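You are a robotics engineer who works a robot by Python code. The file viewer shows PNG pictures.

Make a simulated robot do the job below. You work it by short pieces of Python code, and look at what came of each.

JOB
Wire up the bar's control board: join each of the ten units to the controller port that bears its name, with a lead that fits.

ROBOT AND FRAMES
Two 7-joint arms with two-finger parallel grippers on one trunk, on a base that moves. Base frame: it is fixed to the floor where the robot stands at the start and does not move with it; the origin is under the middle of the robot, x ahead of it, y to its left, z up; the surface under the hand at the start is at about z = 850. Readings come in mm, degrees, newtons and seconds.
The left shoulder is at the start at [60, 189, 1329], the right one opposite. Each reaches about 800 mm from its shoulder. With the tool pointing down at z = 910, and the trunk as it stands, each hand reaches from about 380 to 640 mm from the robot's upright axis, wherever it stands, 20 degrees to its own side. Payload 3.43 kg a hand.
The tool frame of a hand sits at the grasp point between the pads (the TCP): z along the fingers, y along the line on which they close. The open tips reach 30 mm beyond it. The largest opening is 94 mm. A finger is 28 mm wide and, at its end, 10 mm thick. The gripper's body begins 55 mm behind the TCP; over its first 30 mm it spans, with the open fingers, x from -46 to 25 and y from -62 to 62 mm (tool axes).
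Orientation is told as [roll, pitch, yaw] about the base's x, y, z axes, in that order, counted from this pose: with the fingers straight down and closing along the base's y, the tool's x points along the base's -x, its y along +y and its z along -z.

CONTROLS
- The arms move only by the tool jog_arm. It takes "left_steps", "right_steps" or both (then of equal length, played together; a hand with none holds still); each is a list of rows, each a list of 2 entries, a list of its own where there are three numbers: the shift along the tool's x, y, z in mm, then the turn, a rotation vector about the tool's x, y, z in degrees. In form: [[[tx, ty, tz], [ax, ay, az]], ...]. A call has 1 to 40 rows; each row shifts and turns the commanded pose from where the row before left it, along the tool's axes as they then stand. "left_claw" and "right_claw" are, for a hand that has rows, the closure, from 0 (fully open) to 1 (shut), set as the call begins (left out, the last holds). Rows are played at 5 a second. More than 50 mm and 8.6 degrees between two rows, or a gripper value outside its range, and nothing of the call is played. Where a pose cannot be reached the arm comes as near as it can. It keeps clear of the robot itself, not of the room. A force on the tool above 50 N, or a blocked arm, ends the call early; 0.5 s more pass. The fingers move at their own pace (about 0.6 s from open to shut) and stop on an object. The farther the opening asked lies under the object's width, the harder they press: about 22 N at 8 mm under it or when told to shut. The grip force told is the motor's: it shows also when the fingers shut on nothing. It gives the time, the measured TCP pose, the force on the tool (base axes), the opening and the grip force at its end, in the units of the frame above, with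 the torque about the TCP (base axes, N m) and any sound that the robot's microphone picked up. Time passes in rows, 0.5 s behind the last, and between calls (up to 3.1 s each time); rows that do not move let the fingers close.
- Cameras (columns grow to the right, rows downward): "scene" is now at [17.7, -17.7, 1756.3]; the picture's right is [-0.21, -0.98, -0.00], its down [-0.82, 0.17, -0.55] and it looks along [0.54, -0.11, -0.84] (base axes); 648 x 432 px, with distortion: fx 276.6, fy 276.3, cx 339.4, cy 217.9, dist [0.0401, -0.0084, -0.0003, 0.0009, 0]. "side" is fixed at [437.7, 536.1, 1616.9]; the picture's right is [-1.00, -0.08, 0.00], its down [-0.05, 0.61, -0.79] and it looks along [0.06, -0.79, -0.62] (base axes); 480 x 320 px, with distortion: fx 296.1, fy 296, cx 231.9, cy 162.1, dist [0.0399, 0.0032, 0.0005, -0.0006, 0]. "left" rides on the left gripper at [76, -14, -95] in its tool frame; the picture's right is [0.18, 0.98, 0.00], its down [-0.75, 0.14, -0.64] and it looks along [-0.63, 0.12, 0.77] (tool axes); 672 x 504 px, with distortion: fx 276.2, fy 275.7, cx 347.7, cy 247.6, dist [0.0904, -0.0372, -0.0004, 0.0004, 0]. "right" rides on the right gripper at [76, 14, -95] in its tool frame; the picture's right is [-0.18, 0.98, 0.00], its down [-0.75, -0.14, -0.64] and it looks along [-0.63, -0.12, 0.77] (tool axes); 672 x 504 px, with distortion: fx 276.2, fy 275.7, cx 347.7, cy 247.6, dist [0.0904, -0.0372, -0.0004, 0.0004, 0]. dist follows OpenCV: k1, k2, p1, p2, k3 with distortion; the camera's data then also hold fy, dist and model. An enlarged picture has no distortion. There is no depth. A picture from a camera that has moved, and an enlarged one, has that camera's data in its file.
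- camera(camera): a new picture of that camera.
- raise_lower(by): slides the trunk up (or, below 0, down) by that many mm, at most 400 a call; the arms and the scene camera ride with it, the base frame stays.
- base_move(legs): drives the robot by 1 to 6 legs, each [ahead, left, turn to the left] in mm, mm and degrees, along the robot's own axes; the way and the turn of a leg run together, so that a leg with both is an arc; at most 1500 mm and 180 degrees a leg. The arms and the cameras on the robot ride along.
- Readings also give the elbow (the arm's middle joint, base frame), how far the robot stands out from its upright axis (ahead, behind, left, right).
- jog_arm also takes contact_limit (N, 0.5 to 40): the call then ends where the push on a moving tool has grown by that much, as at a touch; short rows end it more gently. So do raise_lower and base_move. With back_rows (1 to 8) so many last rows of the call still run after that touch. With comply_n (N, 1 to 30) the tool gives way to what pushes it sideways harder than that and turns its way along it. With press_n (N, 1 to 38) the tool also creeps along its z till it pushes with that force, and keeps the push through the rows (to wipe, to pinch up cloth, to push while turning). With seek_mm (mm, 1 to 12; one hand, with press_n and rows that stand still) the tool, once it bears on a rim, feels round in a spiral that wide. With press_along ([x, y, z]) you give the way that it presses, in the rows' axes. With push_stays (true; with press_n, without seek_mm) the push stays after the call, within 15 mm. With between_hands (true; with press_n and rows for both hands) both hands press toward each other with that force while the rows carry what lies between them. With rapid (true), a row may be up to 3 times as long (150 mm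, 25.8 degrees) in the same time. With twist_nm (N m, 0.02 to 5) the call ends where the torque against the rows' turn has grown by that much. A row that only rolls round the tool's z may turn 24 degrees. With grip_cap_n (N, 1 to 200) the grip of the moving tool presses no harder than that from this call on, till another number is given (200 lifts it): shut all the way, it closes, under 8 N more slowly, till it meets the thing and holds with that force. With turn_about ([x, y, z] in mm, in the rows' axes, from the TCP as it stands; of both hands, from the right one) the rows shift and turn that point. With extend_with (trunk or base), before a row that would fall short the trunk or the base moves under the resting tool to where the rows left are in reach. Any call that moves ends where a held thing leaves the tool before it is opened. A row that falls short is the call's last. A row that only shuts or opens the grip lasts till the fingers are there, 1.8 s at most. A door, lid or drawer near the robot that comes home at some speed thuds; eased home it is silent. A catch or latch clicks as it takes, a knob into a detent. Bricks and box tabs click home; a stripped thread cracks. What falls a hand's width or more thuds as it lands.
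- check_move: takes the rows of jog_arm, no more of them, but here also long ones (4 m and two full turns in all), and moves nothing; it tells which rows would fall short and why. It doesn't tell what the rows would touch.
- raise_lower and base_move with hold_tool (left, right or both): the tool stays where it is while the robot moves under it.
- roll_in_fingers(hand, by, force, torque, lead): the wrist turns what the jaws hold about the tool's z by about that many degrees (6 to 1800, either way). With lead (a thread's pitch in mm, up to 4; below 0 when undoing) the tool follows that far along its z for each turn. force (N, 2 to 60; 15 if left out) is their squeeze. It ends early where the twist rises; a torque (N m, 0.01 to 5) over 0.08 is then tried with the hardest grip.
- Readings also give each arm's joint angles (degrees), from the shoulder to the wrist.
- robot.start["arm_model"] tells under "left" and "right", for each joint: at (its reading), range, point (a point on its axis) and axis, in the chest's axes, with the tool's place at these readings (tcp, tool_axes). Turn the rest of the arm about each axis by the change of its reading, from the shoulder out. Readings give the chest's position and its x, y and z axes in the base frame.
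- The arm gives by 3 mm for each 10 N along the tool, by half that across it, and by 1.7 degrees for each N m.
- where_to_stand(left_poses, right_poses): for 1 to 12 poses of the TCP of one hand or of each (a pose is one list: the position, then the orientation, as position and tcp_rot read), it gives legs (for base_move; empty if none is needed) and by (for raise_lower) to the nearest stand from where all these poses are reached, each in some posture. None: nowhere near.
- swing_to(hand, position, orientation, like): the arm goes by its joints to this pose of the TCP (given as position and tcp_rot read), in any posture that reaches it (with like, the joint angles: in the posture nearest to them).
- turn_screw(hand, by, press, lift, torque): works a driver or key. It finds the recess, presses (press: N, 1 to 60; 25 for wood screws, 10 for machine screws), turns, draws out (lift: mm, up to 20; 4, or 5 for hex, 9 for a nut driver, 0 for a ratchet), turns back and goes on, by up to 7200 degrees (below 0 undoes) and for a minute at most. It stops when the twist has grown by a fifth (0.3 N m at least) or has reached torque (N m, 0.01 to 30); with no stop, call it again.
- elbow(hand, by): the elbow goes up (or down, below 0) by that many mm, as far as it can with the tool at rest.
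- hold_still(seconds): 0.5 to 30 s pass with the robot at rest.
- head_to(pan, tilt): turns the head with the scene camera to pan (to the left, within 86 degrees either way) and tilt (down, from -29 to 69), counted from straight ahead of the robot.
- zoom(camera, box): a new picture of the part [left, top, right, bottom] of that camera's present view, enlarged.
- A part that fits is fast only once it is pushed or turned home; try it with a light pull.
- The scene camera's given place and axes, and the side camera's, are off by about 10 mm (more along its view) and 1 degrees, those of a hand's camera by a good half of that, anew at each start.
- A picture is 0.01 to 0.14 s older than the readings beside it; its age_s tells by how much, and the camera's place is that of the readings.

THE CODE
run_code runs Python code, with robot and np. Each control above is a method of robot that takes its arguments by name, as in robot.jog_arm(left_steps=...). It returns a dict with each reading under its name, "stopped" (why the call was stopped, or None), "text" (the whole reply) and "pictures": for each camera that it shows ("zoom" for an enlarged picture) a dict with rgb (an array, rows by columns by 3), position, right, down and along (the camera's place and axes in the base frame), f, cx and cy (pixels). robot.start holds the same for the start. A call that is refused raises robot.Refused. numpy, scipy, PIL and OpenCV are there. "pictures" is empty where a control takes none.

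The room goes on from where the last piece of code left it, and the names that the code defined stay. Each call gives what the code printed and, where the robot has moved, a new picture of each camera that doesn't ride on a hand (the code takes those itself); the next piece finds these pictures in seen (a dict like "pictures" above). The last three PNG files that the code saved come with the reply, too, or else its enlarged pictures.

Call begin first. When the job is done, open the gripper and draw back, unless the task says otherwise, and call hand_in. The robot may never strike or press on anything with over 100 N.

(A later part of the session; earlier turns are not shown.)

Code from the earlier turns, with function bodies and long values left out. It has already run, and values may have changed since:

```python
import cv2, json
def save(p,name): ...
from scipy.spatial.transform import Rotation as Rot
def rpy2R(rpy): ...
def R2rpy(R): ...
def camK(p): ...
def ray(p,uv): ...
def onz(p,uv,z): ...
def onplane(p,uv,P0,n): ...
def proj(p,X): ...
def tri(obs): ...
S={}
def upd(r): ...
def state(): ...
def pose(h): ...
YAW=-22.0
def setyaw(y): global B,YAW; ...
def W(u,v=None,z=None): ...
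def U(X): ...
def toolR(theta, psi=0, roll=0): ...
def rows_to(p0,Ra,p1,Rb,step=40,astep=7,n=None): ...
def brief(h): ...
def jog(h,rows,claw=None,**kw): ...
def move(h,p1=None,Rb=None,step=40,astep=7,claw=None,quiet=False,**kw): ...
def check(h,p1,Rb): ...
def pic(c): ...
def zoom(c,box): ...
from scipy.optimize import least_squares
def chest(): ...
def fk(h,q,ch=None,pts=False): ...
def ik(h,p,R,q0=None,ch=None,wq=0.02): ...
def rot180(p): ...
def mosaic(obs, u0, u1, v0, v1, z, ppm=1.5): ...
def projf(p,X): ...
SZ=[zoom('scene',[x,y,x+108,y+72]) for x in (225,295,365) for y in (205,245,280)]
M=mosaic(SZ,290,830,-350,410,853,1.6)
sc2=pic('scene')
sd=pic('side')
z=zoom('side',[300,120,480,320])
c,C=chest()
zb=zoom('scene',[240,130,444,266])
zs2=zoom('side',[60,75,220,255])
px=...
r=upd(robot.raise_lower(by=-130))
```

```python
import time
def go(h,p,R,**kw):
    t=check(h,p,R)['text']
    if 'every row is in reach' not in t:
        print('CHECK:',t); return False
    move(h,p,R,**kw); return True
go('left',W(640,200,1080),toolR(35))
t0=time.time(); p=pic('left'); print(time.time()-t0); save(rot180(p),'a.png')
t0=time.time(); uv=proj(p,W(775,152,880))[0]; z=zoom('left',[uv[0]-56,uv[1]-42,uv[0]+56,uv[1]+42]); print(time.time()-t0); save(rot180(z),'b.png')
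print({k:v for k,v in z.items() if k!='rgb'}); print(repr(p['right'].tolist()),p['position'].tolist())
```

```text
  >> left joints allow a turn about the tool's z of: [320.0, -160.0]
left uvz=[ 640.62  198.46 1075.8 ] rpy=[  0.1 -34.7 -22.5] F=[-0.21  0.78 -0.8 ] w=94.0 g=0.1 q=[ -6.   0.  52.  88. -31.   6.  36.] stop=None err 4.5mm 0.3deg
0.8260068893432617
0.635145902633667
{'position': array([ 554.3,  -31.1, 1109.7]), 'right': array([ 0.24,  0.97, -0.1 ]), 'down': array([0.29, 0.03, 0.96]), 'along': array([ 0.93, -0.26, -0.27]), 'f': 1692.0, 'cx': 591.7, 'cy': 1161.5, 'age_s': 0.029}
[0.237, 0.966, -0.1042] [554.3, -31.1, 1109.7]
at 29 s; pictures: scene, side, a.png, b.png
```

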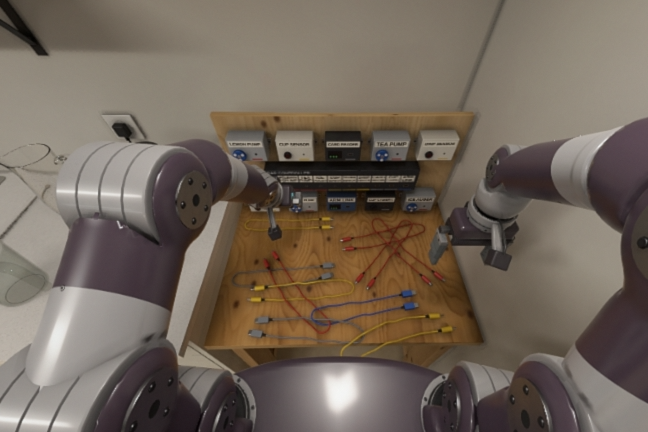

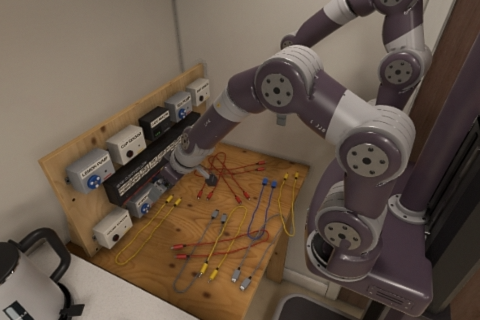

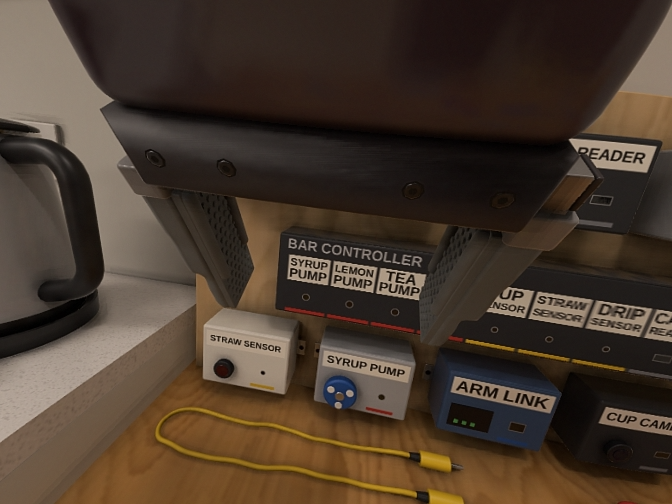

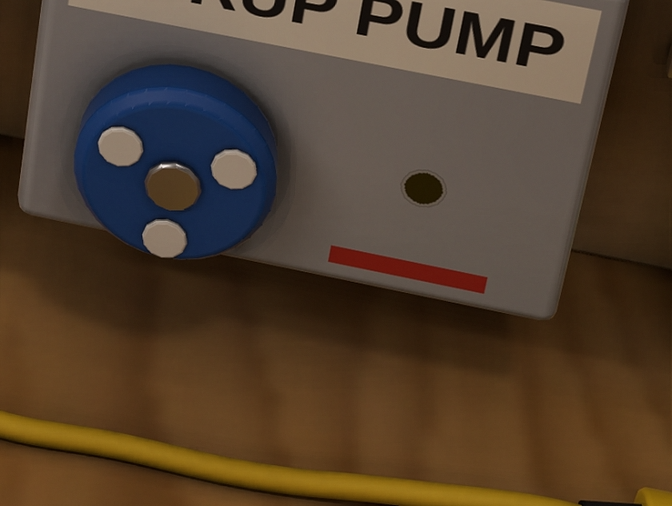

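```python
PORT={}
for n,v in zip(['uLEMON','uCUPS','uCARD','uTEA','uDRIP'],[282,147,12,-123,-258]): PORT[n]=W(778,v,1103)
for n,v in zip(['uSTRAW','uSYRUP','uARM','uCAM','uICE'],[282,147,12,-123,-258]): PORT[n]=W(778,v,884)
CN=['cSYRUP','cLEMON','cTEA','cICE','cCUPS','cSTRAW','cDRIP','cCARD','cCAM','cARM']
def R180(uv): return (671-uv[0],503-uv[1])
a=onplane(p,R180((306,297)),W(778,0,0),W(1,0,0)); b=onplane(p,R180((608,348)),W(778,0,0),W(1,0,0)); print(U(a),U(b))
for k,uv in [('uSTRAW',(263,372)),('uSYRUP',(381,397)),('uARM',(517,426)),('uCARD',(600,200))]: print(k,U(onplane(p,R180(uv),W(778,0,0),W(1,0,0))))
for i,n in enumerate(CN): PORT[n]=W(778,U(a)[1]+(U(b)[1]-U(a)[1])*i/6,(a[2]+b[2])/2)
maskL=np.zeros((504,672),np.uint8)
cv2.fillPoly(maskL,[np.array([(0,504),(70,330),(95,270),(200,180),(235,155),(255,160),(235,285),(435,300),(415,230),(430,195),(455,195),(520,300),(555,320),(572,400),(672,504)])],255)
maskR=np.zeros((504,672),np.uint8)
cv2.fillPoly(maskR,[np.array([(80,504),(155,365),(168,320),(225,230),(255,195),(278,198),(288,235),(270,300),(475,275),(445,210),(447,165),(472,162),(520,210),(590,270),(592,350),(672,440),(672,504)])],255)
MASK={'left':maskL,'right':maskR}
VIEWS=[]
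def portview(c):
    full=pic(c); H,Wd=full['rgb'].shape[:2]; bw,bh=Wd/12,H/12
    Z={}
    for n,X in PORT.items():
        uv=projf(full,X)[0]
        if not(12<uv[0]<Wd-12 and 12<uv[1]<H-12): continue
        if c in MASK and MASK[c][int(uv[1]),int(uv[0])]: continue
        hit=None
        for m,z in Z.items():
            q=projf(z,X)[0]; h2,w2=z['rgb'].shape[:2]
            if 110<q[0]<w2-110 and 110<q[1]<h2-110: hit=z;break
        if hit is None:
            cx=np.clip(uv[0],bw,Wd-bw);cy=np.clip(uv[1],bh,H-bh)
            hit=zoom(c,[cx-bw,cy-bh,cx+bw,cy+bh])
        Z[n]=hit
    VIEWS.append(dict(cam=c,full=full,Z=Z,q=list(S.get(c+'_joint angles',[])))); print(len(VIEWS)-1,c,list(Z))
portview('left')
for (u,v,z,th,ps) in [(670,220,1180,50,0),(670,90,1190,55,-15),(670,20,1100,45,-25)]:
    if go('left',W(u,v,z),toolR(th,ps)): portview('left')
```

```text
[778.   227.64 992.13] [778.   -37.42 992.3 ]
uSTRAW [778.   267.3  895.68]
uSYRUP [778.   138.12 894.35]
uARM [778.     9.05 895.58]
uCARD [ 778.      8.04 1112.53]
0 left ['uCARD', 'uSTRAW', 'uSYRUP', 'uARM', 'cSYRUP', 'cLEMON', 'cTEA', 'cCUPS', 'cSTRAW', 'cDRIP']
  >> left joints allow a turn about the tool's z of: [330.0, -160.0]
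left uvz=[ 671.48  219.58 1181.3 ] rpy=[ -0.1 -50.2 -22.5] F=[-0.57 -0.45 -0.5 ] w=94.0 g=0.1 q=[ -2. -11.  53.  86. -34.   2.  35.] stop=None err 2.0mm 0.2deg
1 left ['uLEMON', 'uCUPS', 'uCARD', 'uCAM', 'cCAM', 'cARM']
  >> left joints allow a turn about the tool's z of: [330.0, -160.0]
left uvz=[ 668.2    88.23 1187.5 ] rpy=[  0.2 -55.  -37.5] F=[ 0.67 -0.05 -0.5 ] w=94.0 g=0.0 q=[-17. -18.  69.  72. -36.   3.  37.] stop=None err 3.6mm 0.2deg
2 left ['uCUPS', 'uCARD', 'uTEA', 'uDRIP']
  >> left joints allow a turn about the tool's z of: [330.0, -160.0]
left uvz=[ 669.64   22.04 1100.8 ] rpy=[ -0.2 -45.1 -47.4] F=[-0.03  0.85  0.3 ] w=94.0 g=0.1 q=[-22.  12.  41.  85. -39.  -4.  37.] stop=None err 2.2mm 0.2deg
3 left ['uCUPS', 'uCARD', 'uDRIP', 'uARM', 'uCAM', 'uICE', 'cLEMON', 'cTEA', 'cICE', 'cCUPS', 'cSTRAW', 'cDRIP', 'cCARD', 'cCAM', 'cARM']
at 33 s; pictures: scene, side, 101_zoom.png, 102_zoom.png, 103_zoom.png
```

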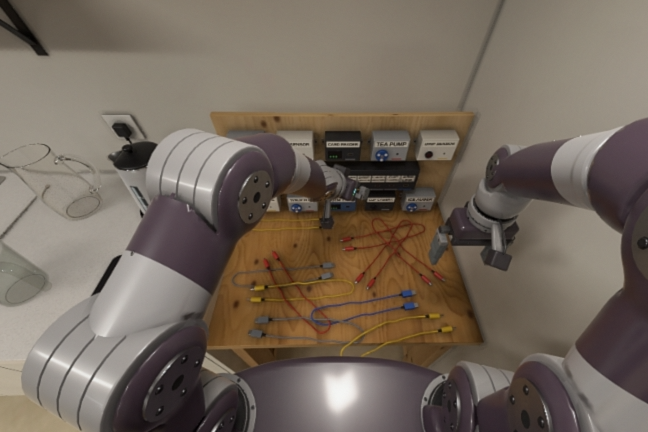

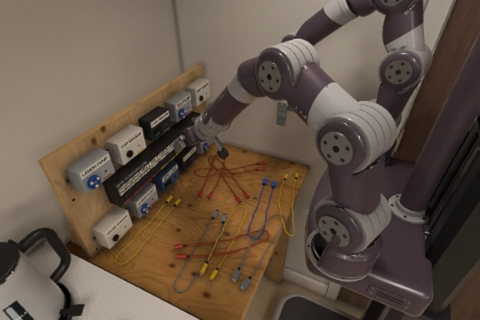

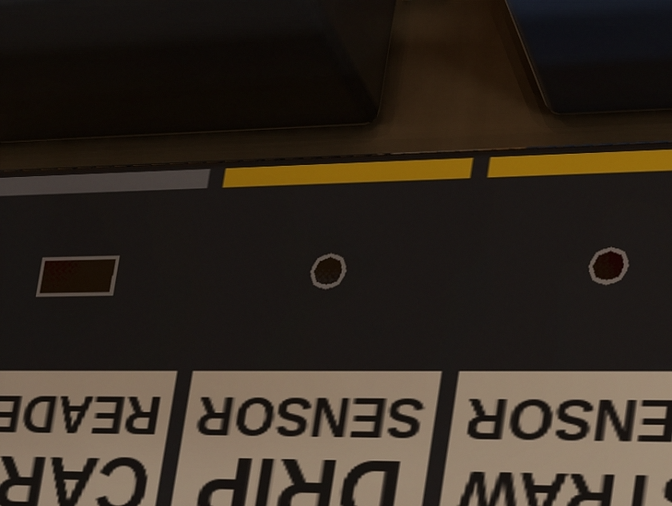

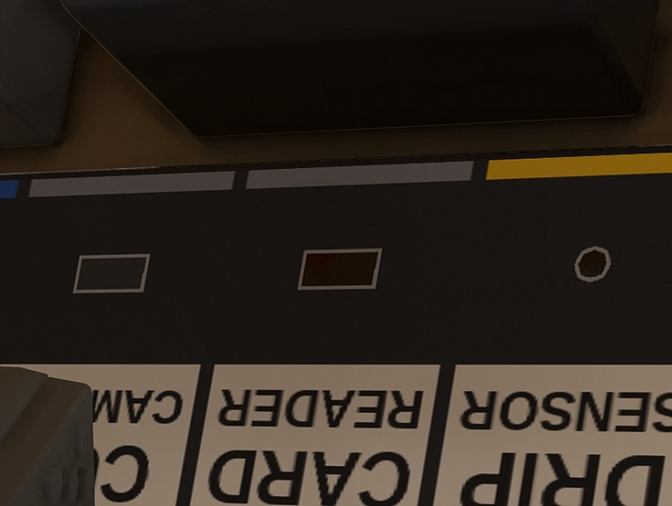

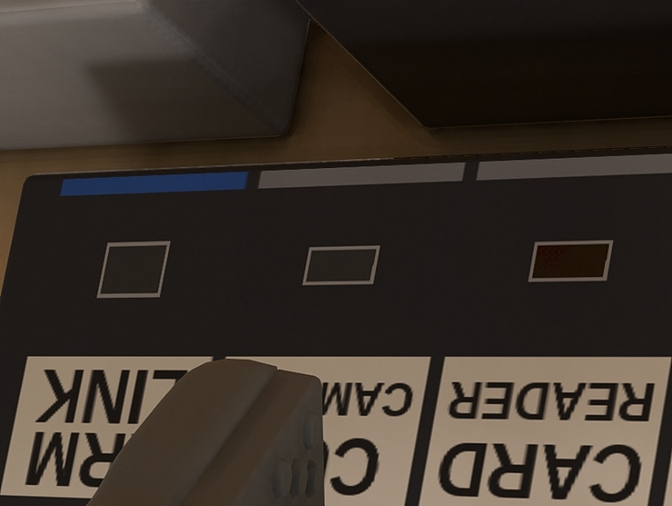

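```python
def Rz(a): return Rot.from_euler('z',a,degrees=True).as_matrix()
for (u,v,z,th,ps,rl) in [(690,40,1010,32,0,0),(660,90,1020,35,20,10),(690,200,1000,30,-20,-10),(620,170,1060,42,0,35),(620,170,1080,45,0,-35),(540,170,1130,42,-10,0)]:
    if go('left',W(u,v,z),toolR(th,ps)@Rz(rl),quiet=True): portview('left')
go('left',W(440,280,1150),toolR(0))
save(rot180(VIEWS[-1]['full']),'a.png')
```

```text
>> left joints allow a turn about the tool's z of: [260.0, -130.0]
left uvz=[ 692.57   38.79 1008.9 ] rpy=[  0.4 -31.8 -22.5] F=[-1.07 -0.55  0.1 ] w=94.0 g=0.0 q=[-25.  24.  55.  54. -37.  22.  57.] stop=None err 3.1mm 0.4deg
4 left ['uLEMON', 'uSTRAW', 'uSYRUP', 'uARM', 'uCAM', 'cSYRUP', 'cLEMON', 'cICE', 'cCUPS', 'cSTRAW', 'cCAM']
  >> left joints allow a turn about the tool's z of: [280.0, -110.0]
left uvz=[ 658.69   88.18 1023.  ] rpy=[  6.5 -34.5 -14.8] F=[ 0.21 -0.24  0.8 ] w=94.0 g=0.1 q=[-26.  10.  68.  55. -52.  31.  78.] stop=None err 3.7mm 0.5deg
5 left ['uSTRAW', 'uSYRUP', 'uARM', 'uICE', 'cLEMON', 'cTEA', 'cICE', 'cCUPS', 'cDRIP', 'cCARD']
  >> left joints allow a turn about the tool's z of: [140.0, -260.0]
left uvz=[ 692.17  203.36 1000.9 ] rpy=[ -5.8 -29.2 -30.9] F=[0.29 0.88 0.2 ] w=94.0 g=0.1 q=[  1.  13.  68.  53.  31.  20. -38.] stop=None err 4.1mm 0.3deg
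6 left ['uCARD', 'uDRIP', 'uSTRAW', 'uSYRUP', 'uARM', 'uCAM', 'cSYRUP', 'cLEMON', 'cTEA', 'cSTRAW', 'cDRIP']
  >> left joints allow a turn about the tool's z of: [120.0, -280.0]
left uvz=[ 616.46  170.81 1061.8 ] rpy=[ 27.5 -33.3 -65.8] F=[-0.05 -0.13 -0.2 ] w=94.0 g=0.1 q=[-11.   4.  47. 102.  28. -16. -54.] stop=None err 4.1mm 0.2deg
7 left ['uLEMON', 'uSTRAW', 'uSYRUP', 'uCAM', 'uICE', 'cSYRUP', 'cLEMON', 'cTEA', 'cICE', 'cCUPS', 'cSTRAW']
  >> left joints allow a turn about the tool's z of: [190.0, -190.0]
8 left ['uCARD', 'uSTRAW', 'uSYRUP', 'cSYRUP', 'cLEMON', 'cTEA', 'cICE', 'cCUPS', 'cCAM']
  >> left joints allow a turn about the tool's z of: [180.0, -180.0]
9 left ['uCUPS', 'uTEA', 'uDRIP', 'uSTRAW', 'uSYRUP', 'uARM', 'uCAM', 'uICE', 'cSYRUP', 'cLEMON', 'cTEA', 'cICE', 'cCUPS', 'cDRIP', 'cCARD', 'cCAM', 'cARM']
CHECK: left hand would fall short: row 2, 4, 5, 6, 7 (row 2: joint 4 at its end (1 is at the shoulder); short by 5.0 mm and 2.0 degrees; another posture of the arm reaches the last pose; with extend_with the robot looks for a place from which the rows are in reach)
at 45 s; pictures: scene, side, a.png
```

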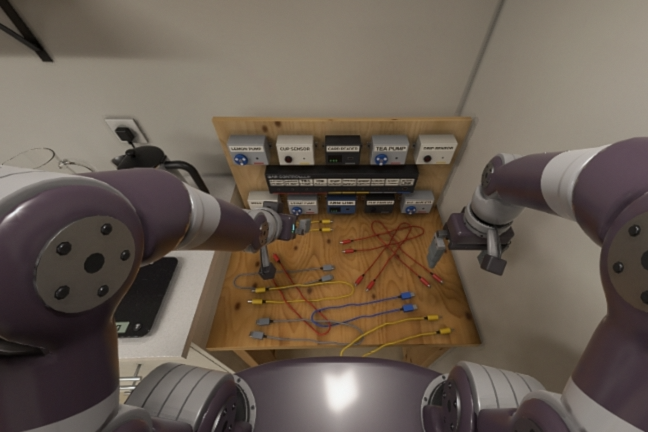

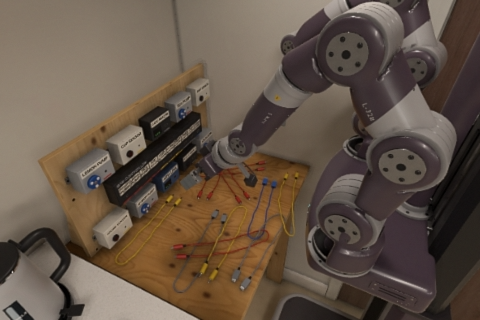

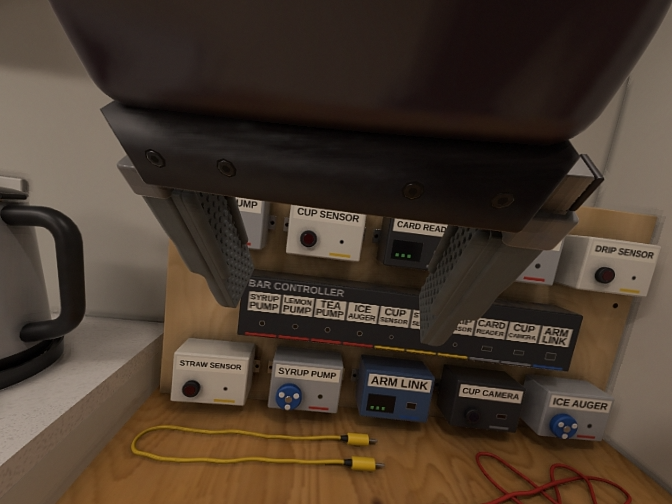

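```python
portview('side'); portview('scene')
for (u,v,z,th,ps,rl) in [(600,-130,1120,35,0,0),(670,-160,1180,48,0,0),(670,-40,1180,50,15,0),(660,10,1080,40,25,0),(690,-60,1010,32,0,0),(670,-150,1010,33,-15,-10),(680,-160,1000,30,15,10),(620,-100,1060,42,0,35),(620,-100,1080,45,0,-35),(540,-100,1130,42,10,0)]:
    if go('right',W(u,v,z),toolR(th,ps)@Rz(rl),quiet=True): portview('right')
go('right',W(440,-190,1150),toolR(0))
save(rot180(VIEWS[-1]['full']),'a.png'); save(rot180(list(VIEWS[-1]['Z'].values())[0]),'b.png')
```

```text
10 side ['uLEMON', 'uCUPS', 'uCARD', 'uTEA', 'uDRIP', 'uSTRAW', 'uSYRUP', 'uARM', 'uCAM', 'uICE', 'cSYRUP', 'cLEMON', 'cTEA', 'cICE', 'cCUPS', 'cSTRAW', 'cDRIP', 'cCARD', 'cCAM', 'cARM']
11 scene ['uLEMON', 'uCUPS', 'uCARD', 'uTEA', 'uDRIP', 'uSTRAW', 'uSYRUP', 'uARM', 'uCAM', 'uICE', 'cSYRUP', 'cLEMON', 'cTEA', 'cICE', 'cCUPS', 'cSTRAW', 'cDRIP', 'cCARD', 'cCAM', 'cARM']
  >> right joints allow a turn about the tool's z of: [160.0, -330.0]
12 right ['uTEA', 'uSYRUP', 'uARM', 'uCAM', 'uICE', 'cTEA', 'cICE', 'cCUPS', 'cSTRAW', 'cDRIP', 'cCARD', 'cCAM', 'cARM']
  >> right joints allow a turn about the tool's z of: [160.0, -330.0]
13 right ['uLEMON', 'uCARD', 'uTEA', 'uDRIP', 'cSYRUP', 'cCAM', 'cARM']
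  >> right joints allow a turn about the tool's z of: [160.0, -330.0]
right uvz=[ 668.76  -42.73 1179.8 ] rpy=[ -0.2 -50.2  -7.4] F=[-0.23  0.55 -0.5 ] w=94.1 g=0.1 q=[-11.   8.  23. 106. -25.  -8.  22.] stop=None err 3.0mm 0.2deg
14 right ['uLEMON', 'uCUPS', 'uCARD', 'uTEA', 'cICE', 'cCUPS', 'cSTRAW', 'cDRIP', 'cCARD', 'cCAM', 'cARM']
  >> right joints allow a turn about the tool's z of: [140.0, -330.0]
right uvz=[ 658.19   13.62 1077.9 ] rpy=[ -0.5 -39.7   3. ] F=[ 0.13 -0.05 -0.3 ] w=94.1 g=0.2 q=[-16.  25.  17. 105. -41.  -9.  33.] stop=None err 4.6mm 0.5deg
15 right ['uTEA', 'uSTRAW', 'uSYRUP', 'uARM', 'uCAM', 'cTEA', 'cICE', 'cCUPS', 'cSTRAW', 'cDRIP', 'cCARD', 'cCAM', 'cARM']
  >> right joints allow a turn about the tool's z of: [150.0, -290.0]
16 right ['uLEMON', 'uDRIP', 'uSYRUP', 'uARM', 'uCAM', 'uICE', 'cICE', 'cSTRAW', 'cDRIP', 'cCARD', 'cCAM']
  >> right joints allow a turn about the tool's z of: [140.0, -300.0]
right uvz=[ 668.24 -152.27 1011.4 ] rpy=[ -6.1 -32.9 -26.1] F=[-0.21  0.24  0.  ] w=94.1 g=0.2 q=[ -3.   4.  74.  59. -45.  14.  50.] stop=None err 3.2mm 0.6deg
17 right ['uCUPS', 'uARM', 'uCAM', 'uICE', 'cSTRAW', 'cCAM', 'cARM']
  >> right joints allow a turn about the tool's z of: [270.0, -140.0]
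18 right ['uLEMON', 'uARM', 'uCAM', 'uICE', 'cCUPS', 'cSTRAW', 'cCARD', 'cCAM', 'cARM']
  >> right joints allow a turn about the tool's z of: [210.0, -190.0]
19 right ['uCUPS', 'uCARD', 'uCAM', 'cLEMON', 'cCUPS', 'cSTRAW', 'cDRIP', 'cCARD', 'cCAM', 'cARM']
  >> right joints allow a turn about the tool's z of: [260.0, -120.0]
20 right ['uDRIP', 'uSTRAW', 'uSYRUP', 'uARM', 'uCAM', 'cCUPS', 'cSTRAW', 'cDRIP', 'cCARD', 'cCAM', 'cARM']
  >> right joints allow a turn about the tool's z of: [160.0, -200.0]
21 right ['uLEMON', 'uCARD', 'uTEA', 'uSTRAW', 'uSYRUP', 'uARM', 'uCAM', 'uICE', 'cSYRUP', 'cLEMON', 'cTEA', 'cICE', 'cCUPS', 'cSTRAW', 'cDRIP', 'cCARD', 'cCAM', 'cARM']
CHECK: right hand would fall short: row 2, 5, 6, 7 (row 2: joint 4 at its end (1 is at the shoulder); short by 8.0 mm and 3.0 degrees; another posture of the arm reaches the last pose; with extend_with the robot looks for a place from which the rows are in reach)
at 60 s; pictures: scene, side, a.png, b.png
```

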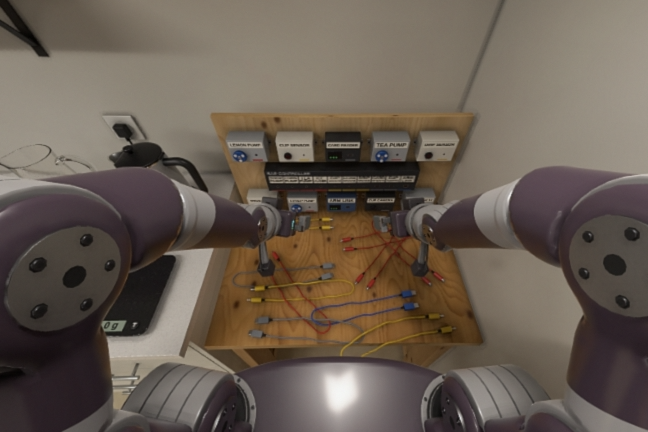

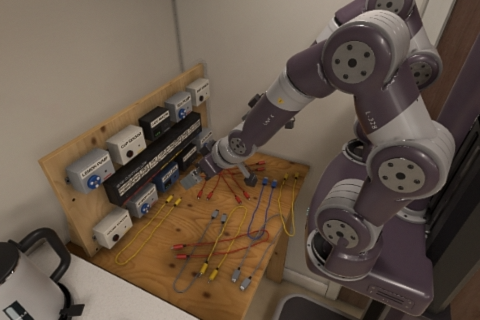

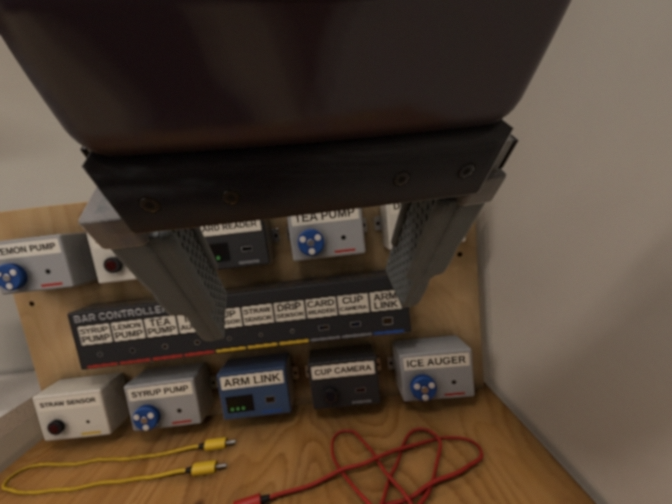

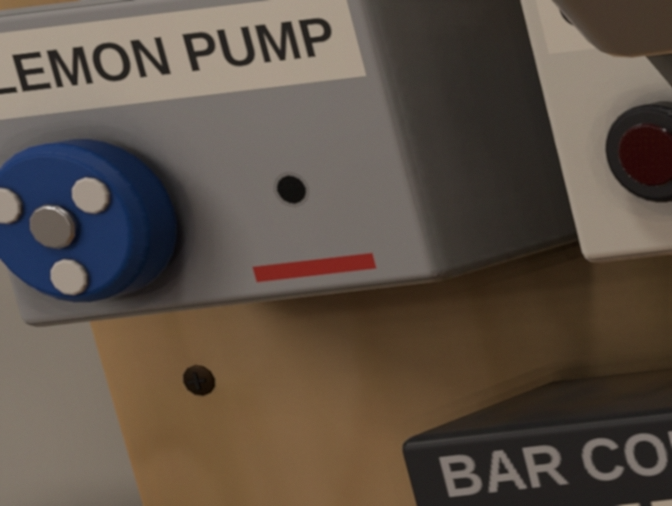

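```python
for n,v in zip(['uLEMON','uCUPS','uCARD','uTEA','uDRIP'],[268,138,8,-122,-252]): PORT[n]=W(778,v,1112)
for n,v in zip(['uSTRAW','uSYRUP','uARM','uCAM','uICE'],[268,138,8,-122,-252]): PORT[n]=W(778,v,895)
KIND={'LEMON':'red','SYRUP':'red','TEA':'red','ICE':'red','CUPS':'yel','STRAW':'yel','DRIP':'yel','CARD':'gry','CAM':'gry','ARM':'blu'}
CAL={c:np.zeros(6) for c in ['left','right','side','scene']}
def cal(p,c,x=None):
    x=CAL[c] if x is None else x
    K,d,Rc,o=camK(p); R=Rc@Rot.from_rotvec(np.radians(x[:3])).as_matrix()
    q=dict(p); q['position']=o+Rc@x[3:6]; q['right'],q['down'],q['along']=R[:,0],R[:,1],R[:,2]; q['cam']=c; q['raw']=p
    return q
def rect(p,X0,ex,ey,hx,hy,ppm):
    xs=(np.arange(int(2*hx*ppm)+1)/ppm-hx); ys=(np.arange(int(2*hy*ppm)+1)/ppm-hy)
    XX,YY=np.meshgrid(xs,ys); X=X0+XX[...,None]*ex+YY[...,None]*ey
    uv=projf(p,X.reshape(-1,3)).reshape(len(ys),len(xs),2).astype(np.float32)
    return cv2.remap(p['rgb'],uv[...,0],uv[...,1],cv2.INTER_LINEAR,borderMode=cv2.BORDER_CONSTANT)
def frect(p,X0,hx=20,hy=20,ppm=8): return rect(p,X0,W(0,-1,0),np.array([0,0,-1.]),hx,hy,ppm)
def sheet(ims,cols,labels=None):
    h=max(i.shape[0] for i in ims);w=max(i.shape[1] for i in ims);rows=(len(ims)+cols-1)//cols
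    o=np.zeros((rows*(h+2),cols*(w+2),3),np.uint8)
    for k,im in enumerate(ims):
        im=np.ascontiguousarray(im).copy()
        if labels: cv2.putText(im,labels[k],(2,11),0,0.38,(0,255,0),1)
        y,x=(k//cols)*(h+2),(k%cols)*(w+2); o[y:y+im.shape[0],x:x+im.shape[1]]=im
    return o
ims=[];lb=[]
for i,V in enumerate(VIEWS):
    for n,z in V['Z'].items():
        ims.append(frect(z,PORT[n],20,20,2)); lb.append(f'{i}{n}')
save(sheet(ims,19,lb),'a.png'); print(len(ims))
```

```text
254
at 60 s; pictures: a.png
```

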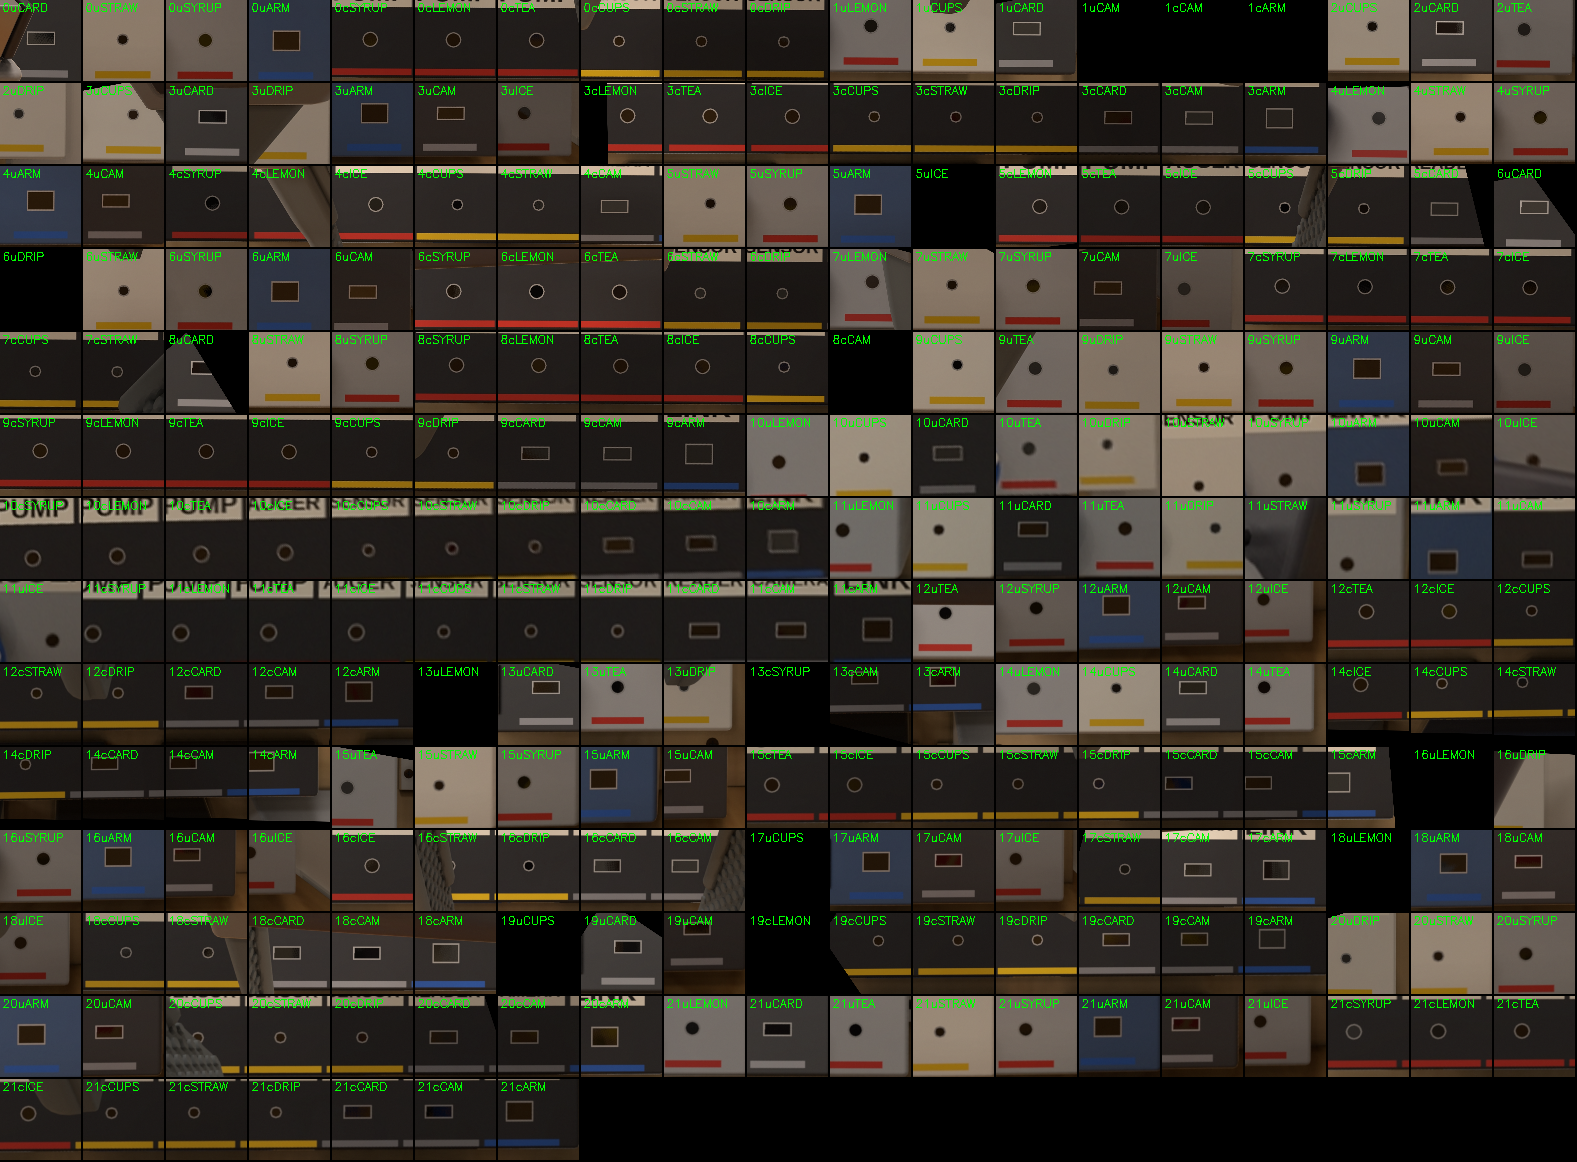

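```python
PPM=8
def templ(n,ppm=PPM):
    k=KIND[n[1:]]; hx,hy={'red':(5.5,5.5),'yel':(4.5,4.5),'gry':(9,5.5),'blu':(9,7)}[k]
    ss=4; xs=(np.arange((int(2*hx*ppm)+1)*ss)-(ss-1)/2)/ppm/ss-hx; ys=(np.arange((int(2*hy*ppm)+1)*ss)-(ss-1)/2)/ppm/ss-hy
    X,Y=np.meshgrid(xs,ys)
    d={'red':np.hypot(X,Y)-3.0,'yel':np.hypot(X,Y)-2.0,'gry':np.maximum(abs(X)-6.3,abs(Y)-2.8),'blu':np.maximum(abs(X)-6.2,abs(Y)-4.4)}[k]
    bg=1.0 if (n[0]=='u' and k in('red','yel')) else (0.35 if n=='uARM' else 0.1)
    T=np.where(d<0,0.05,np.where(d<0.65,0.8,bg)).astype(np.float32)
    T=cv2.resize(T,None,fx=1/ss,fy=1/ss,interpolation=cv2.INTER_AREA)
    return cv2.GaussianBlur(T,(0,0),1.0)
def findport(z,n,X0,win=16):
    T=templ(n); hx=win+T.shape[1]/PPM/2; hy=win+T.shape[0]/PPM/2; hx=np.ceil(hx);hy=np.ceil(hy)
    im=frect(z,X0,hx,hy,PPM).astype(np.float32).mean(2); im=cv2.GaussianBlur(im,(0,0),1.0)
    m=cv2.matchTemplate(im,T,cv2.TM_CCOEFF_NORMED); m[~np.isfinite(m)]=0
    j,i=np.unravel_index(np.argmax(m),m.shape); s=m[j,i]
    if not(0<i<m.shape[1]-1 and 0<j<m.shape[0]-1): return None,0
    di=0.5*(m[j,i-1]-m[j,i+1])/(m[j,i-1]-2*s+m[j,i+1]-1e-9); dj=0.5*(m[j-1,i]-m[j+1,i])/(m[j-1,i]-2*s+m[j+1,i]-1e-9)
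    x=(i+di+(T.shape[1]-1)/2)/PPM-hx; y=(j+dj+(T.shape[0]-1)/2)/PPM-hy
    return X0+W(0,-x,-y),s
def detect_all(win):
    OB=[]
    for i,V in enumerate(VIEWS):
        for n,z in V['Z'].items():
            zc=cal(z,V['cam']); X,s=findport(zc,n,PORT[n],win)
            if X is not None and s>0.72: OB.append((i,n,projf(zc,X)[0],s))
    return OB
OB=detect_all(16); print(len(OB))
names=list(PORT); cams=['left','right','side','scene']
def BA(OB,loss='soft_l1'):
    pre=[]
    for i,n,uv,s in OB:
        z=VIEWS[i]['Z'][n]; K,d,Rc,o=camK(z); pre.append((cams.index(VIEWS[i]['cam']),names.index(n),Rc,o,np.array([(uv[0]-K[0,2])/K[0,0],(uv[1]-K[1,2])/K[1,1]])))
    ci=np.array([a[0] for a in pre]);ni=np.array([a[1] for a in pre]);RC=np.array([a[2] for a in pre]);O=np.array([a[3] for a in pre]);N=np.array([a[4] for a in pre])
    def res(x,prior=True):
        c=x[:24].reshape(4,6);P=x[24:].reshape(-1,3)
        Xc=np.einsum('nij,ni->nj',RC,P[ni]-O)-c[ci,3:]
        Xc=Rot.from_rotvec(np.radians(c[ci,:3])).inv().apply(Xc)
        e=(Xc[:,:2]-N*Xc[:,2:])
        if not prior: return e
        return np.r_[e.ravel()/0.3,(c/np.array([1,1,1,10,10,10])).ravel()*0.5]
    x0=np.r_[np.concatenate([CAL[c] for c in cams]),np.concatenate([PORT[n] for n in names])]
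    s=least_squares(res,x0,loss=loss); return s.x,res(s.x,False)
x,e=BA(OB)
for k,c in enumerate(cams): CAL[c]=x[6*k:6*k+6]; print(c,CAL[c])
for k,n in enumerate(names): PORT[n]=x[24+3*k:27+3*k]
OB=detect_all(4); x,e=BA(OB); print(len(OB))
for k,c in enumerate(cams): CAL[c]=x[6*k:6*k+6]; print(c,CAL[c])
for k,n in enumerate(names): PORT[n]=x[24+3*k:27+3*k]; print(n,U(PORT[n]),sum(o[1]==n for o in OB))
vi=np.array([o[0] for o in OB])
for i in range(len(VIEWS)):
    if (vi==i).any(): print(i,VIEWS[i]['cam'],(vi==i).sum(),e[vi==i].mean(0),e[vi==i].std(0))
```

```text
207
left [ 0.12  0.35 -0.38 -0.22  4.17 -5.37]
right [ -0.19  -0.54  -0.15  -5.27   3.01 -11.99]
side [ 0.05 -0.31  0.59  2.18 -5.75  5.65]
scene [ 0.86  0.61 -0.23 -3.86  3.19 23.24]
163
left [ 0.11  0.34 -0.41  0.19  3.49 -5.81]
right [ -0.21  -0.5   -0.16  -5.54   2.29 -12.  ]
side [ 0.09 -0.29  0.56  2.03 -4.29  5.51]
scene [ 0.89  0.55 -0.29 -2.98  4.45 22.88]
uLEMON [ 776.65  270.56 1119.63] 7
uCUPS [ 778.92  138.71 1119.06] 7
uCARD [ 781.03    6.68 1118.68] 10
uTEA [ 783.3  -125.08 1118.34] 9
uDRIP [ 785.73 -257.41 1117.96] 5
uSTRAW [776.6  270.52 896.46] 11
uSYRUP [778.38 138.85 896.5 ] 14
uARM [780.16   7.28 896.05] 15
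uCAM [ 782.36 -124.67  895.62] 13
uICE [ 785.29 -257.54  894.7 ] 10
cSYRUP [777.12 231.22 995.15] 3
cLEMON [778.06 186.08 995.05] 5
cTEA [778.37 141.26 995.39] 4
cICE [779.33  96.3  995.04] 9
cCUPS [775.74  47.14 996.52] 0
cSTRAW [780.51   6.08 994.4 ] 1
cDRIP [780.28 -37.99 994.52] 1
cCARD [782.15 -83.32 994.53] 13
cCAM [ 782.91 -128.38  994.46] 15
cARM [ 783.54 -173.46  994.29] 11
0 left 4 [0.69 0.74] [0.61 0.29]
1 left 3 [ 0.31 -1.06] [0.34 0.33]
2 left 4 [-0.53 -0.1 ] [0.22 0.12]
3 left 8 [-0.11  0.32] [0.17 0.2 ]
4 left 6 [-0.49 -0.99] [0.39 0.51]
5 left 6 [0.24 0.09] [0.83 0.31]
6 left 7 [0.08 0.31] [0.39 0.25]
7 left 5 [-1.01 -0.26] [0.33 0.19]
8 left 5 [ 1.53 -0.23] [0.22 0.11]
9 left 12 [0.08 0.03] [0.11 0.17]
10 side 15 [ 0.   -0.01] [0.07 0.13]
11 scene 14 [-0. -0.] [0.1  0.13]
12 right 9 [ 0.16 -0.8 ] [0.22 0.17]
13 right 4 [-0.04 -0.05] [0.1  0.22]
14 right 8 [ 0.05 -0.34] [0.58 0.23]
15 right 9 [0.51 0.97] [0.27 0.27]
16 right 6 [-0.21 -1.36] [0.2  0.08]
17 right 5 [-0.08  0.07] [0.11 0.1 ]
18 right 6 [0.05 0.25] [0.13 0.13]
19 right 5 [ 1.17 -0.73] [0.17 0.51]
20 right 8 [-0.4  -0.13] [0.28 0.27]
21 right 14 [-0.19  0.56] [0.22 0.27]
at 60 s; pictures: none, as the robot has not moved
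```

```python
z=cal(VIEWS[4]['Z']['cCUPS'],'left'); a=frect(z,PORT['cCUPS']+W(4,4,0),12,12,16)
z=cal(VIEWS[4]['Z']['cICE'],'left'); b=frect(z,PORT['cICE'],12,12,16)
z=cal(VIEWS[3]['Z']['cCARD'],'left'); c_=frect(z,PORT['cCARD'],12,12,16)
z=cal(VIEWS[4]['Z']['uARM'],'left'); d_=frect(z,PORT['uARM'],12,12,16)
z=cal(VIEWS[6]['Z']['uSTRAW'],'left'); e_=frect(z,PORT['uSTRAW'],12,12,16)
z=cal(VIEWS[6]['Z']['uSYRUP'],'left'); f_=frect(z,PORT['uSYRUP'],12,12,16)
save(np.clip(sheet([a,b,c_,d_,e_,f_],3)*1.6,0,255).astype(np.uint8),'a.png')
```

```text
at 60 s; pictures: a.png
```

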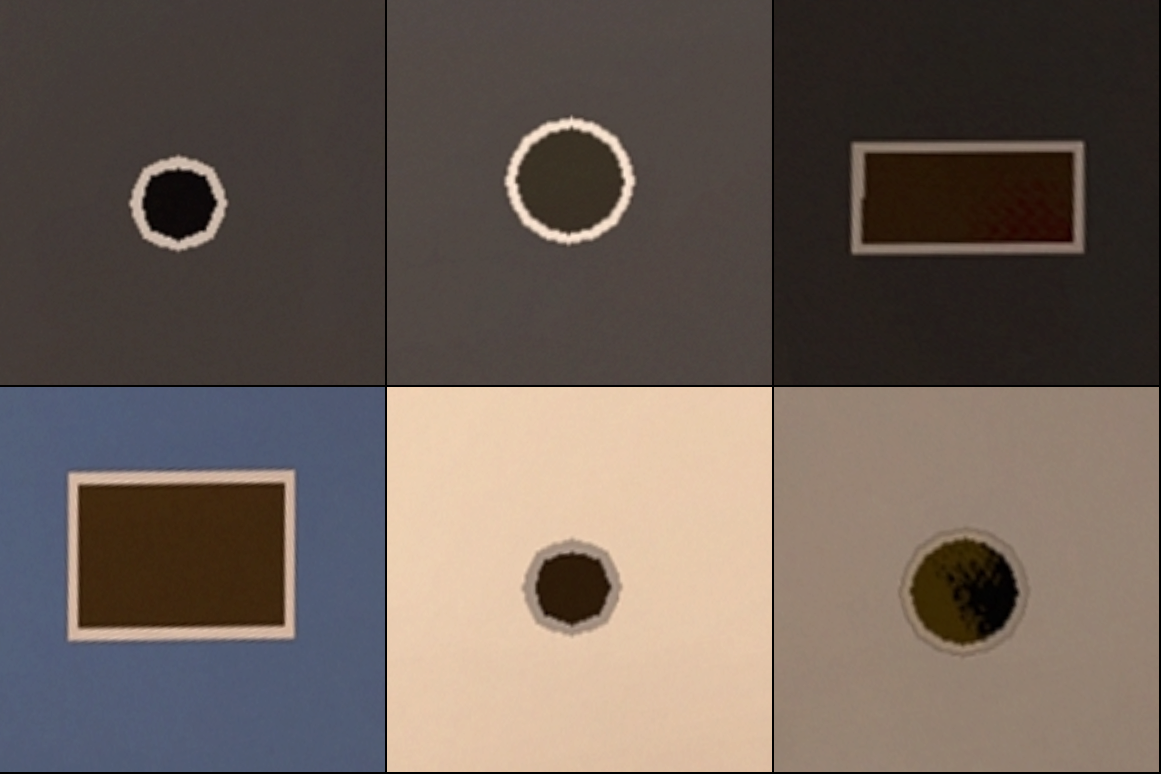

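```python
def templ(n,ppm=PPM):
    k=KIND[n[1:]]; hx,hy={'red':(5.5,5.5),'yel':(4.5,4.5),'gry':(9,5.5),'blu':(9,7)}[k]
    ss=4; xs=(np.arange((int(2*hx*ppm)+1)*ss)-(ss-1)/2)/ppm/ss-hx; ys=(np.arange((int(2*hy*ppm)+1)*ss)-(ss-1)/2)/ppm/ss-hy
    X,Y=np.meshgrid(xs,ys)
    d={'red':np.hypot(X,Y)-3.3,'yel':np.hypot(X,Y)-2.25,'gry':np.maximum(abs(X)-6.5,abs(Y)-2.8),'blu':np.maximum(abs(X)-6.4,abs(Y)-4.5)}[k]
    bg=(1.0 if k=='yel' else 0.75) if (n[0]=='u' and k in('red','yel')) else (0.35 if n=='uARM' else 0.15)
    T=np.where(d<0,0.08,np.where(d<0.7,0.75,bg)).astype(np.float32)
    T=cv2.resize(T,None,fx=1/ss,fy=1/ss,interpolation=cv2.INTER_AREA)
    return cv2.GaussianBlur(T,(0,0),1.2)
PORT['cCUPS']=W(779.8,51.2,994.9)
OB=detect_all(4); print(len(OB))
def board(b):
    yaw,u0,uc,vt,vb,vc,zt,zb,zc,pu,pc,rollb=b
    Bm=Rot.from_euler('z',yaw,degrees=True).as_matrix(); P={}
    for i,n in enumerate(['uLEMON','uCUPS','uCARD','uTEA','uDRIP']): P[n]=np.array([u0,vt+(2-i)*pu,zt])
    for i,n in enumerate(['uSTRAW','uSYRUP','uARM','uCAM','uICE']): P[n]=np.array([u0,vb+(2-i)*pu,zb])
    for i,n in enumerate(CN): P[n]=np.array([uc,vc+(4.5-i)*pc,zc])
    return np.array([Bm@(P[n]+np.array([0,0,P[n][1]*np.radians(rollb)])) for n in names])
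pre=[]
for i,n,uv,s in OB:
    z=VIEWS[i]['Z'][n]; K,d,Rc,o=camK(z); pre.append((cams.index(VIEWS[i]['cam']),names.index(n),Rc,o,np.array([(uv[0]-K[0,2])/K[0,0],(uv[1]-K[1,2])/K[1,1]]),i))
ci=np.array([a[0] for a in pre]);ni=np.array([a[1] for a in pre]);RC=np.array([a[2] for a in pre]);O=np.array([a[3] for a in pre]);N=np.array([a[4] for a in pre]);vi=np.array([a[5] for a in pre])
NV=len(VIEWS)
def res(x,prior=True):
    c=x[:24].reshape(4,6);P=board(x[24:36]);dv=x[36:].reshape(NV,6)
    Xw=P[ni]-O-dv[vi,3:]; Xw=Rot.from_rotvec(np.radians(dv[vi,:3])).inv().apply(Xw)
    Xc=np.einsum('nij,ni->nj',RC,Xw)-c[ci,3:]
    Xc=Rot.from_rotvec(np.radians(c[ci,:3])).inv().apply(Xc)
    e=(Xc[:,:2]-N*Xc[:,2:])
    if not prior: return e
    return np.r_[e.ravel()/0.08,(c/np.array([1,1,1,10,10,10])).ravel(),(dv/np.array([.15,.15,.15,.7,.7,.7])).ravel()]
x0=np.r_[np.concatenate([CAL[c] for c in cams]),[-21.54,781,781,-6,-6,16,1119,896,995,132,45,0],np.zeros(NV*6)]
s=least_squares(res,x0,loss='soft_l1'); x=s.x; e=res(x,False)
print(x[:24].reshape(4,6)); print(x[24:36]); 
for i in range(NV): print(i,VIEWS[i]['cam'],(vi==i).sum(),e[vi==i].std(0),U(x[36+6*i:39+6*i]),U(x[39+6*i:42+6*i]),np.round(VIEWS[i]['q']))
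```

```text
232
[[  0.08   0.24  -0.42   1.47   4.52  -5.96]
 [  0.    -0.46  -0.14  -5.06   4.36 -11.38]
 [  0.2   -0.26   0.77   1.07  -1.86   2.42]
 [  1.01   0.55  -0.19  -4.11   5.63  21.9 ]]
[ -21.77  781.27  781.27   -2.46   -2.13   19.73 1119.85  896.79  995.82  132.04   45.01    0.09]
0 left 10 [0.02 0.02] [ 0.   -0.03  0.05] [ 1.38  0.43 -0.01] [ -6.   0.  52.  88. -31.   6.  36.]
1 left 3 [0.01 0.02] [ 0.05  0.08 -0.03] [ 0.1   0.38 -0.53] [ -2. -11.  53.  86. -34.   2.  35.]
2 left 4 [0.01 0.03] [ 0.01 -0.02 -0.05] [ 0.04 -0.62  0.14] [-17. -18.  69.  72. -36.   3.  37.]
3 left 14 [0.02 0.02] [-0.05  0.01 -0.02] [ 0.4  -0.2   0.18] [-22.  12.  41.  85. -39.  -4.  37.]
4 left 10 [0.02 0.02] [ 0.02  0.11 -0.05] [-0.27 -0.77 -0.23] [-25.  24.  55.  54. -37.  22.  57.]
5 left 9 [0.03 0.01] [ 0.03 -0.13 -0.02] [-1.55  0.05  0.28] [-26.  10.  68.  55. -52.  31.  78.]
6 left 10 [0.03 0.02] [0.03 0.04 0.03] [ 0.85 -0.24  0.47] [  1.  13.  68.  53.  31.  20. -38.]
7 left 11 [0.02 0.02] [-0.05  0.07  0.04] [-0.19 -0.1  -0.53] [-11.   4.  47. 102.  28. -16. -54.]
8 left 7 [0.02 0.01] [-0.   -0.02  0.07] [-0.65  0.35 -0.12] [-12.  -8.  61.  94.  36. -14.   8.]
9 left 17 [0.03 0.02] [ 0.04 -0.06  0.01] [-0.45  0.34 -0.  ] [-10. -16.  43. 121.   0. -10.  -0.]
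10 side 19 [0.06 0.07] [ 0.   -0.01 -0.  ] [ 0.   -0.02 -0.  ] []
11 scene 19 [0.07 0.05] [-0.01 -0.02 -0.  ] [ 0.01  0.02 -0.05] []
12 right 13 [0.03 0.09] [ 0.    0.08 -0.01] [ 0.55  0.3  -0.36] [ -3.  -6.  45. 102. -22.   5.  24.]
13 right 4 [0.03 0.03] [ 0.   -0.02  0.02] [-0.63  0.02  0.08] [  2.   7.  23. 106. -24.  -4.  22.]
14 right 11 [0.02 0.03] [ 0.02 -0.06  0.03] [-0.41 -0.28 -0.45] [-11.   8.  23. 106. -25.  -8.  22.]
15 right 13 [0.02 0.03] [ 0.02 -0.04 -0.01] [0.32 0.13 0.85] [-16.  25.  17. 105. -41.  -9.  33.]
16 right 8 [0.02 0.02] [-0.01  0.08 -0.01] [-0.18 -0.05 -1.22] [-12.  17.  58.  64. -30.  11.  39.]
17 right 6 [0.02 0.01] [-0.07 -0.03  0.04] [ 0.11 -0.01 -0.23] [ -3.   4.  74.  59. -45.  14.  50.]
18 right 8 [0.02 0.02] [-0.02  0.   -0.06] [ 0.48  0.53 -0.03] [  5.  10.  69.  56.  31.  19. -38.]
19 right 8 [0.02 0.03] [ 0.1  -0.02  0.06] [-0.85  1.82  0.36] [ -9. -14.  72.  84.  53.  -7. -12.]
20 right 10 [0.02 0.01] [-0.06 -0.05 -0.  ] [ 0.27 -0.87  0.51] [ -9.  -5.  54. 100.  26. -14. -55.]
21 right 18 [0.04 0.03] [ 0.05 -0.01 -0.03] [ 0.52 -0.28  0.68] [ -6. -16.  39. 123. -20.  -9.  16.]
at 60 s; pictures: none, as the robot has not moved
```

```python
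XB=x.copy()
for k,c in enumerate(cams): CAL[c]=x[6*k:6*k+6].copy()
for n,P_ in zip(names,board(x[24:36])): PORT[n]=P_
setyaw(float(x[24])); UF=781.27
for n in names: print(n,U(PORT[n]),end='; ')
def cpic(c): return cal(pic(c),c)
def czoom(c,box): return cal(zoom(c,box),c)
def zoomat(c,X,full=None,k=6):
    full=full or cpic(c); H,Wd=full['rgb'].shape[:2]; bw,bh=Wd/2/k,H/2/k
    uv=projf(full,X)[0]; cx=np.clip(uv[0],bw,Wd-bw);cy=np.clip(uv[1],bh,H-bh)
    return czoom(c,[cx-bw,cy-bh,cx+bw,cy+bh])
def swing(h,p,R,like=None):
    a=dict(hand=h,position=np.array(p).tolist(),orientation=R2rpy(R).tolist())
    if like is not None: a['like']=[float(v) for v in like]
    upd(robot.swing_to(**a)); print(brief(h))
def park(h):
    s=1 if h=='left' else -1
    swing(h,W(440,310 if s>0 else -200,1170),toolR(0),[15*s*(1 if s>0 else -1),-10,20,118,0,52,-15])
park('left'); park('right')
sc3=cpic('scene'); sd3=cpic('side')
a=czoom('scene',[420,60,540,250]); b=czoom('side',[150,0,330,200]); save(a,'a.png'); save(b,'b.png')
c_=czoom('scene',[90,130,270,360]); save(c_,'c.png')
```

```text
uLEMON [ 781.27  261.61 1120.24]; uCUPS [ 781.27  129.58 1120.05]; uCARD [ 781.27   -2.46 1119.85]; uTEA [ 781.27 -134.5  1119.65]; uDRIP [ 781.27 -266.53 1119.45]; uSTRAW [781.27 261.94 897.19]; uSYRUP [781.27 129.9  896.99]; uARM [781.27  -2.13 896.79]; uCAM [ 781.27 -134.17  896.59]; uICE [ 781.27 -266.21  896.39]; cSYRUP [781.27 222.28 996.15]; cLEMON [781.27 177.27 996.09]; cTEA [781.27 132.26 996.02]; cICE [781.27  87.25 995.95]; cCUPS [781.27  42.24 995.88]; cSTRAW [781.27  -2.77 995.81]; cDRIP [781.27 -47.78 995.75]; cCARD [781.27 -92.79 995.68]; cCAM [ 781.27 -137.8   995.61]; cARM [ 781.27 -182.81  995.54]; left uvz=[ 439.42  311.23 1170.3 ] rpy=[ -0.2   0.  -21.5] F=[0.28 0.11 0.7 ] w=94.0 g=0.1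 q=[ 18. -12.  24. 115.   0.  53. -18.] stop=None
right uvz=[ 439.49 -201.07 1170.1 ] rpy=[  0.1   0.  -21.8] F=[0.56 0.76 1.3 ] w=94.1 g=0.1 q=[ 10. -10.  21. 118.   0.  51. -11.] stop=None
at 64 s; pictures: scene, side, a.png, b.png, c.png
```

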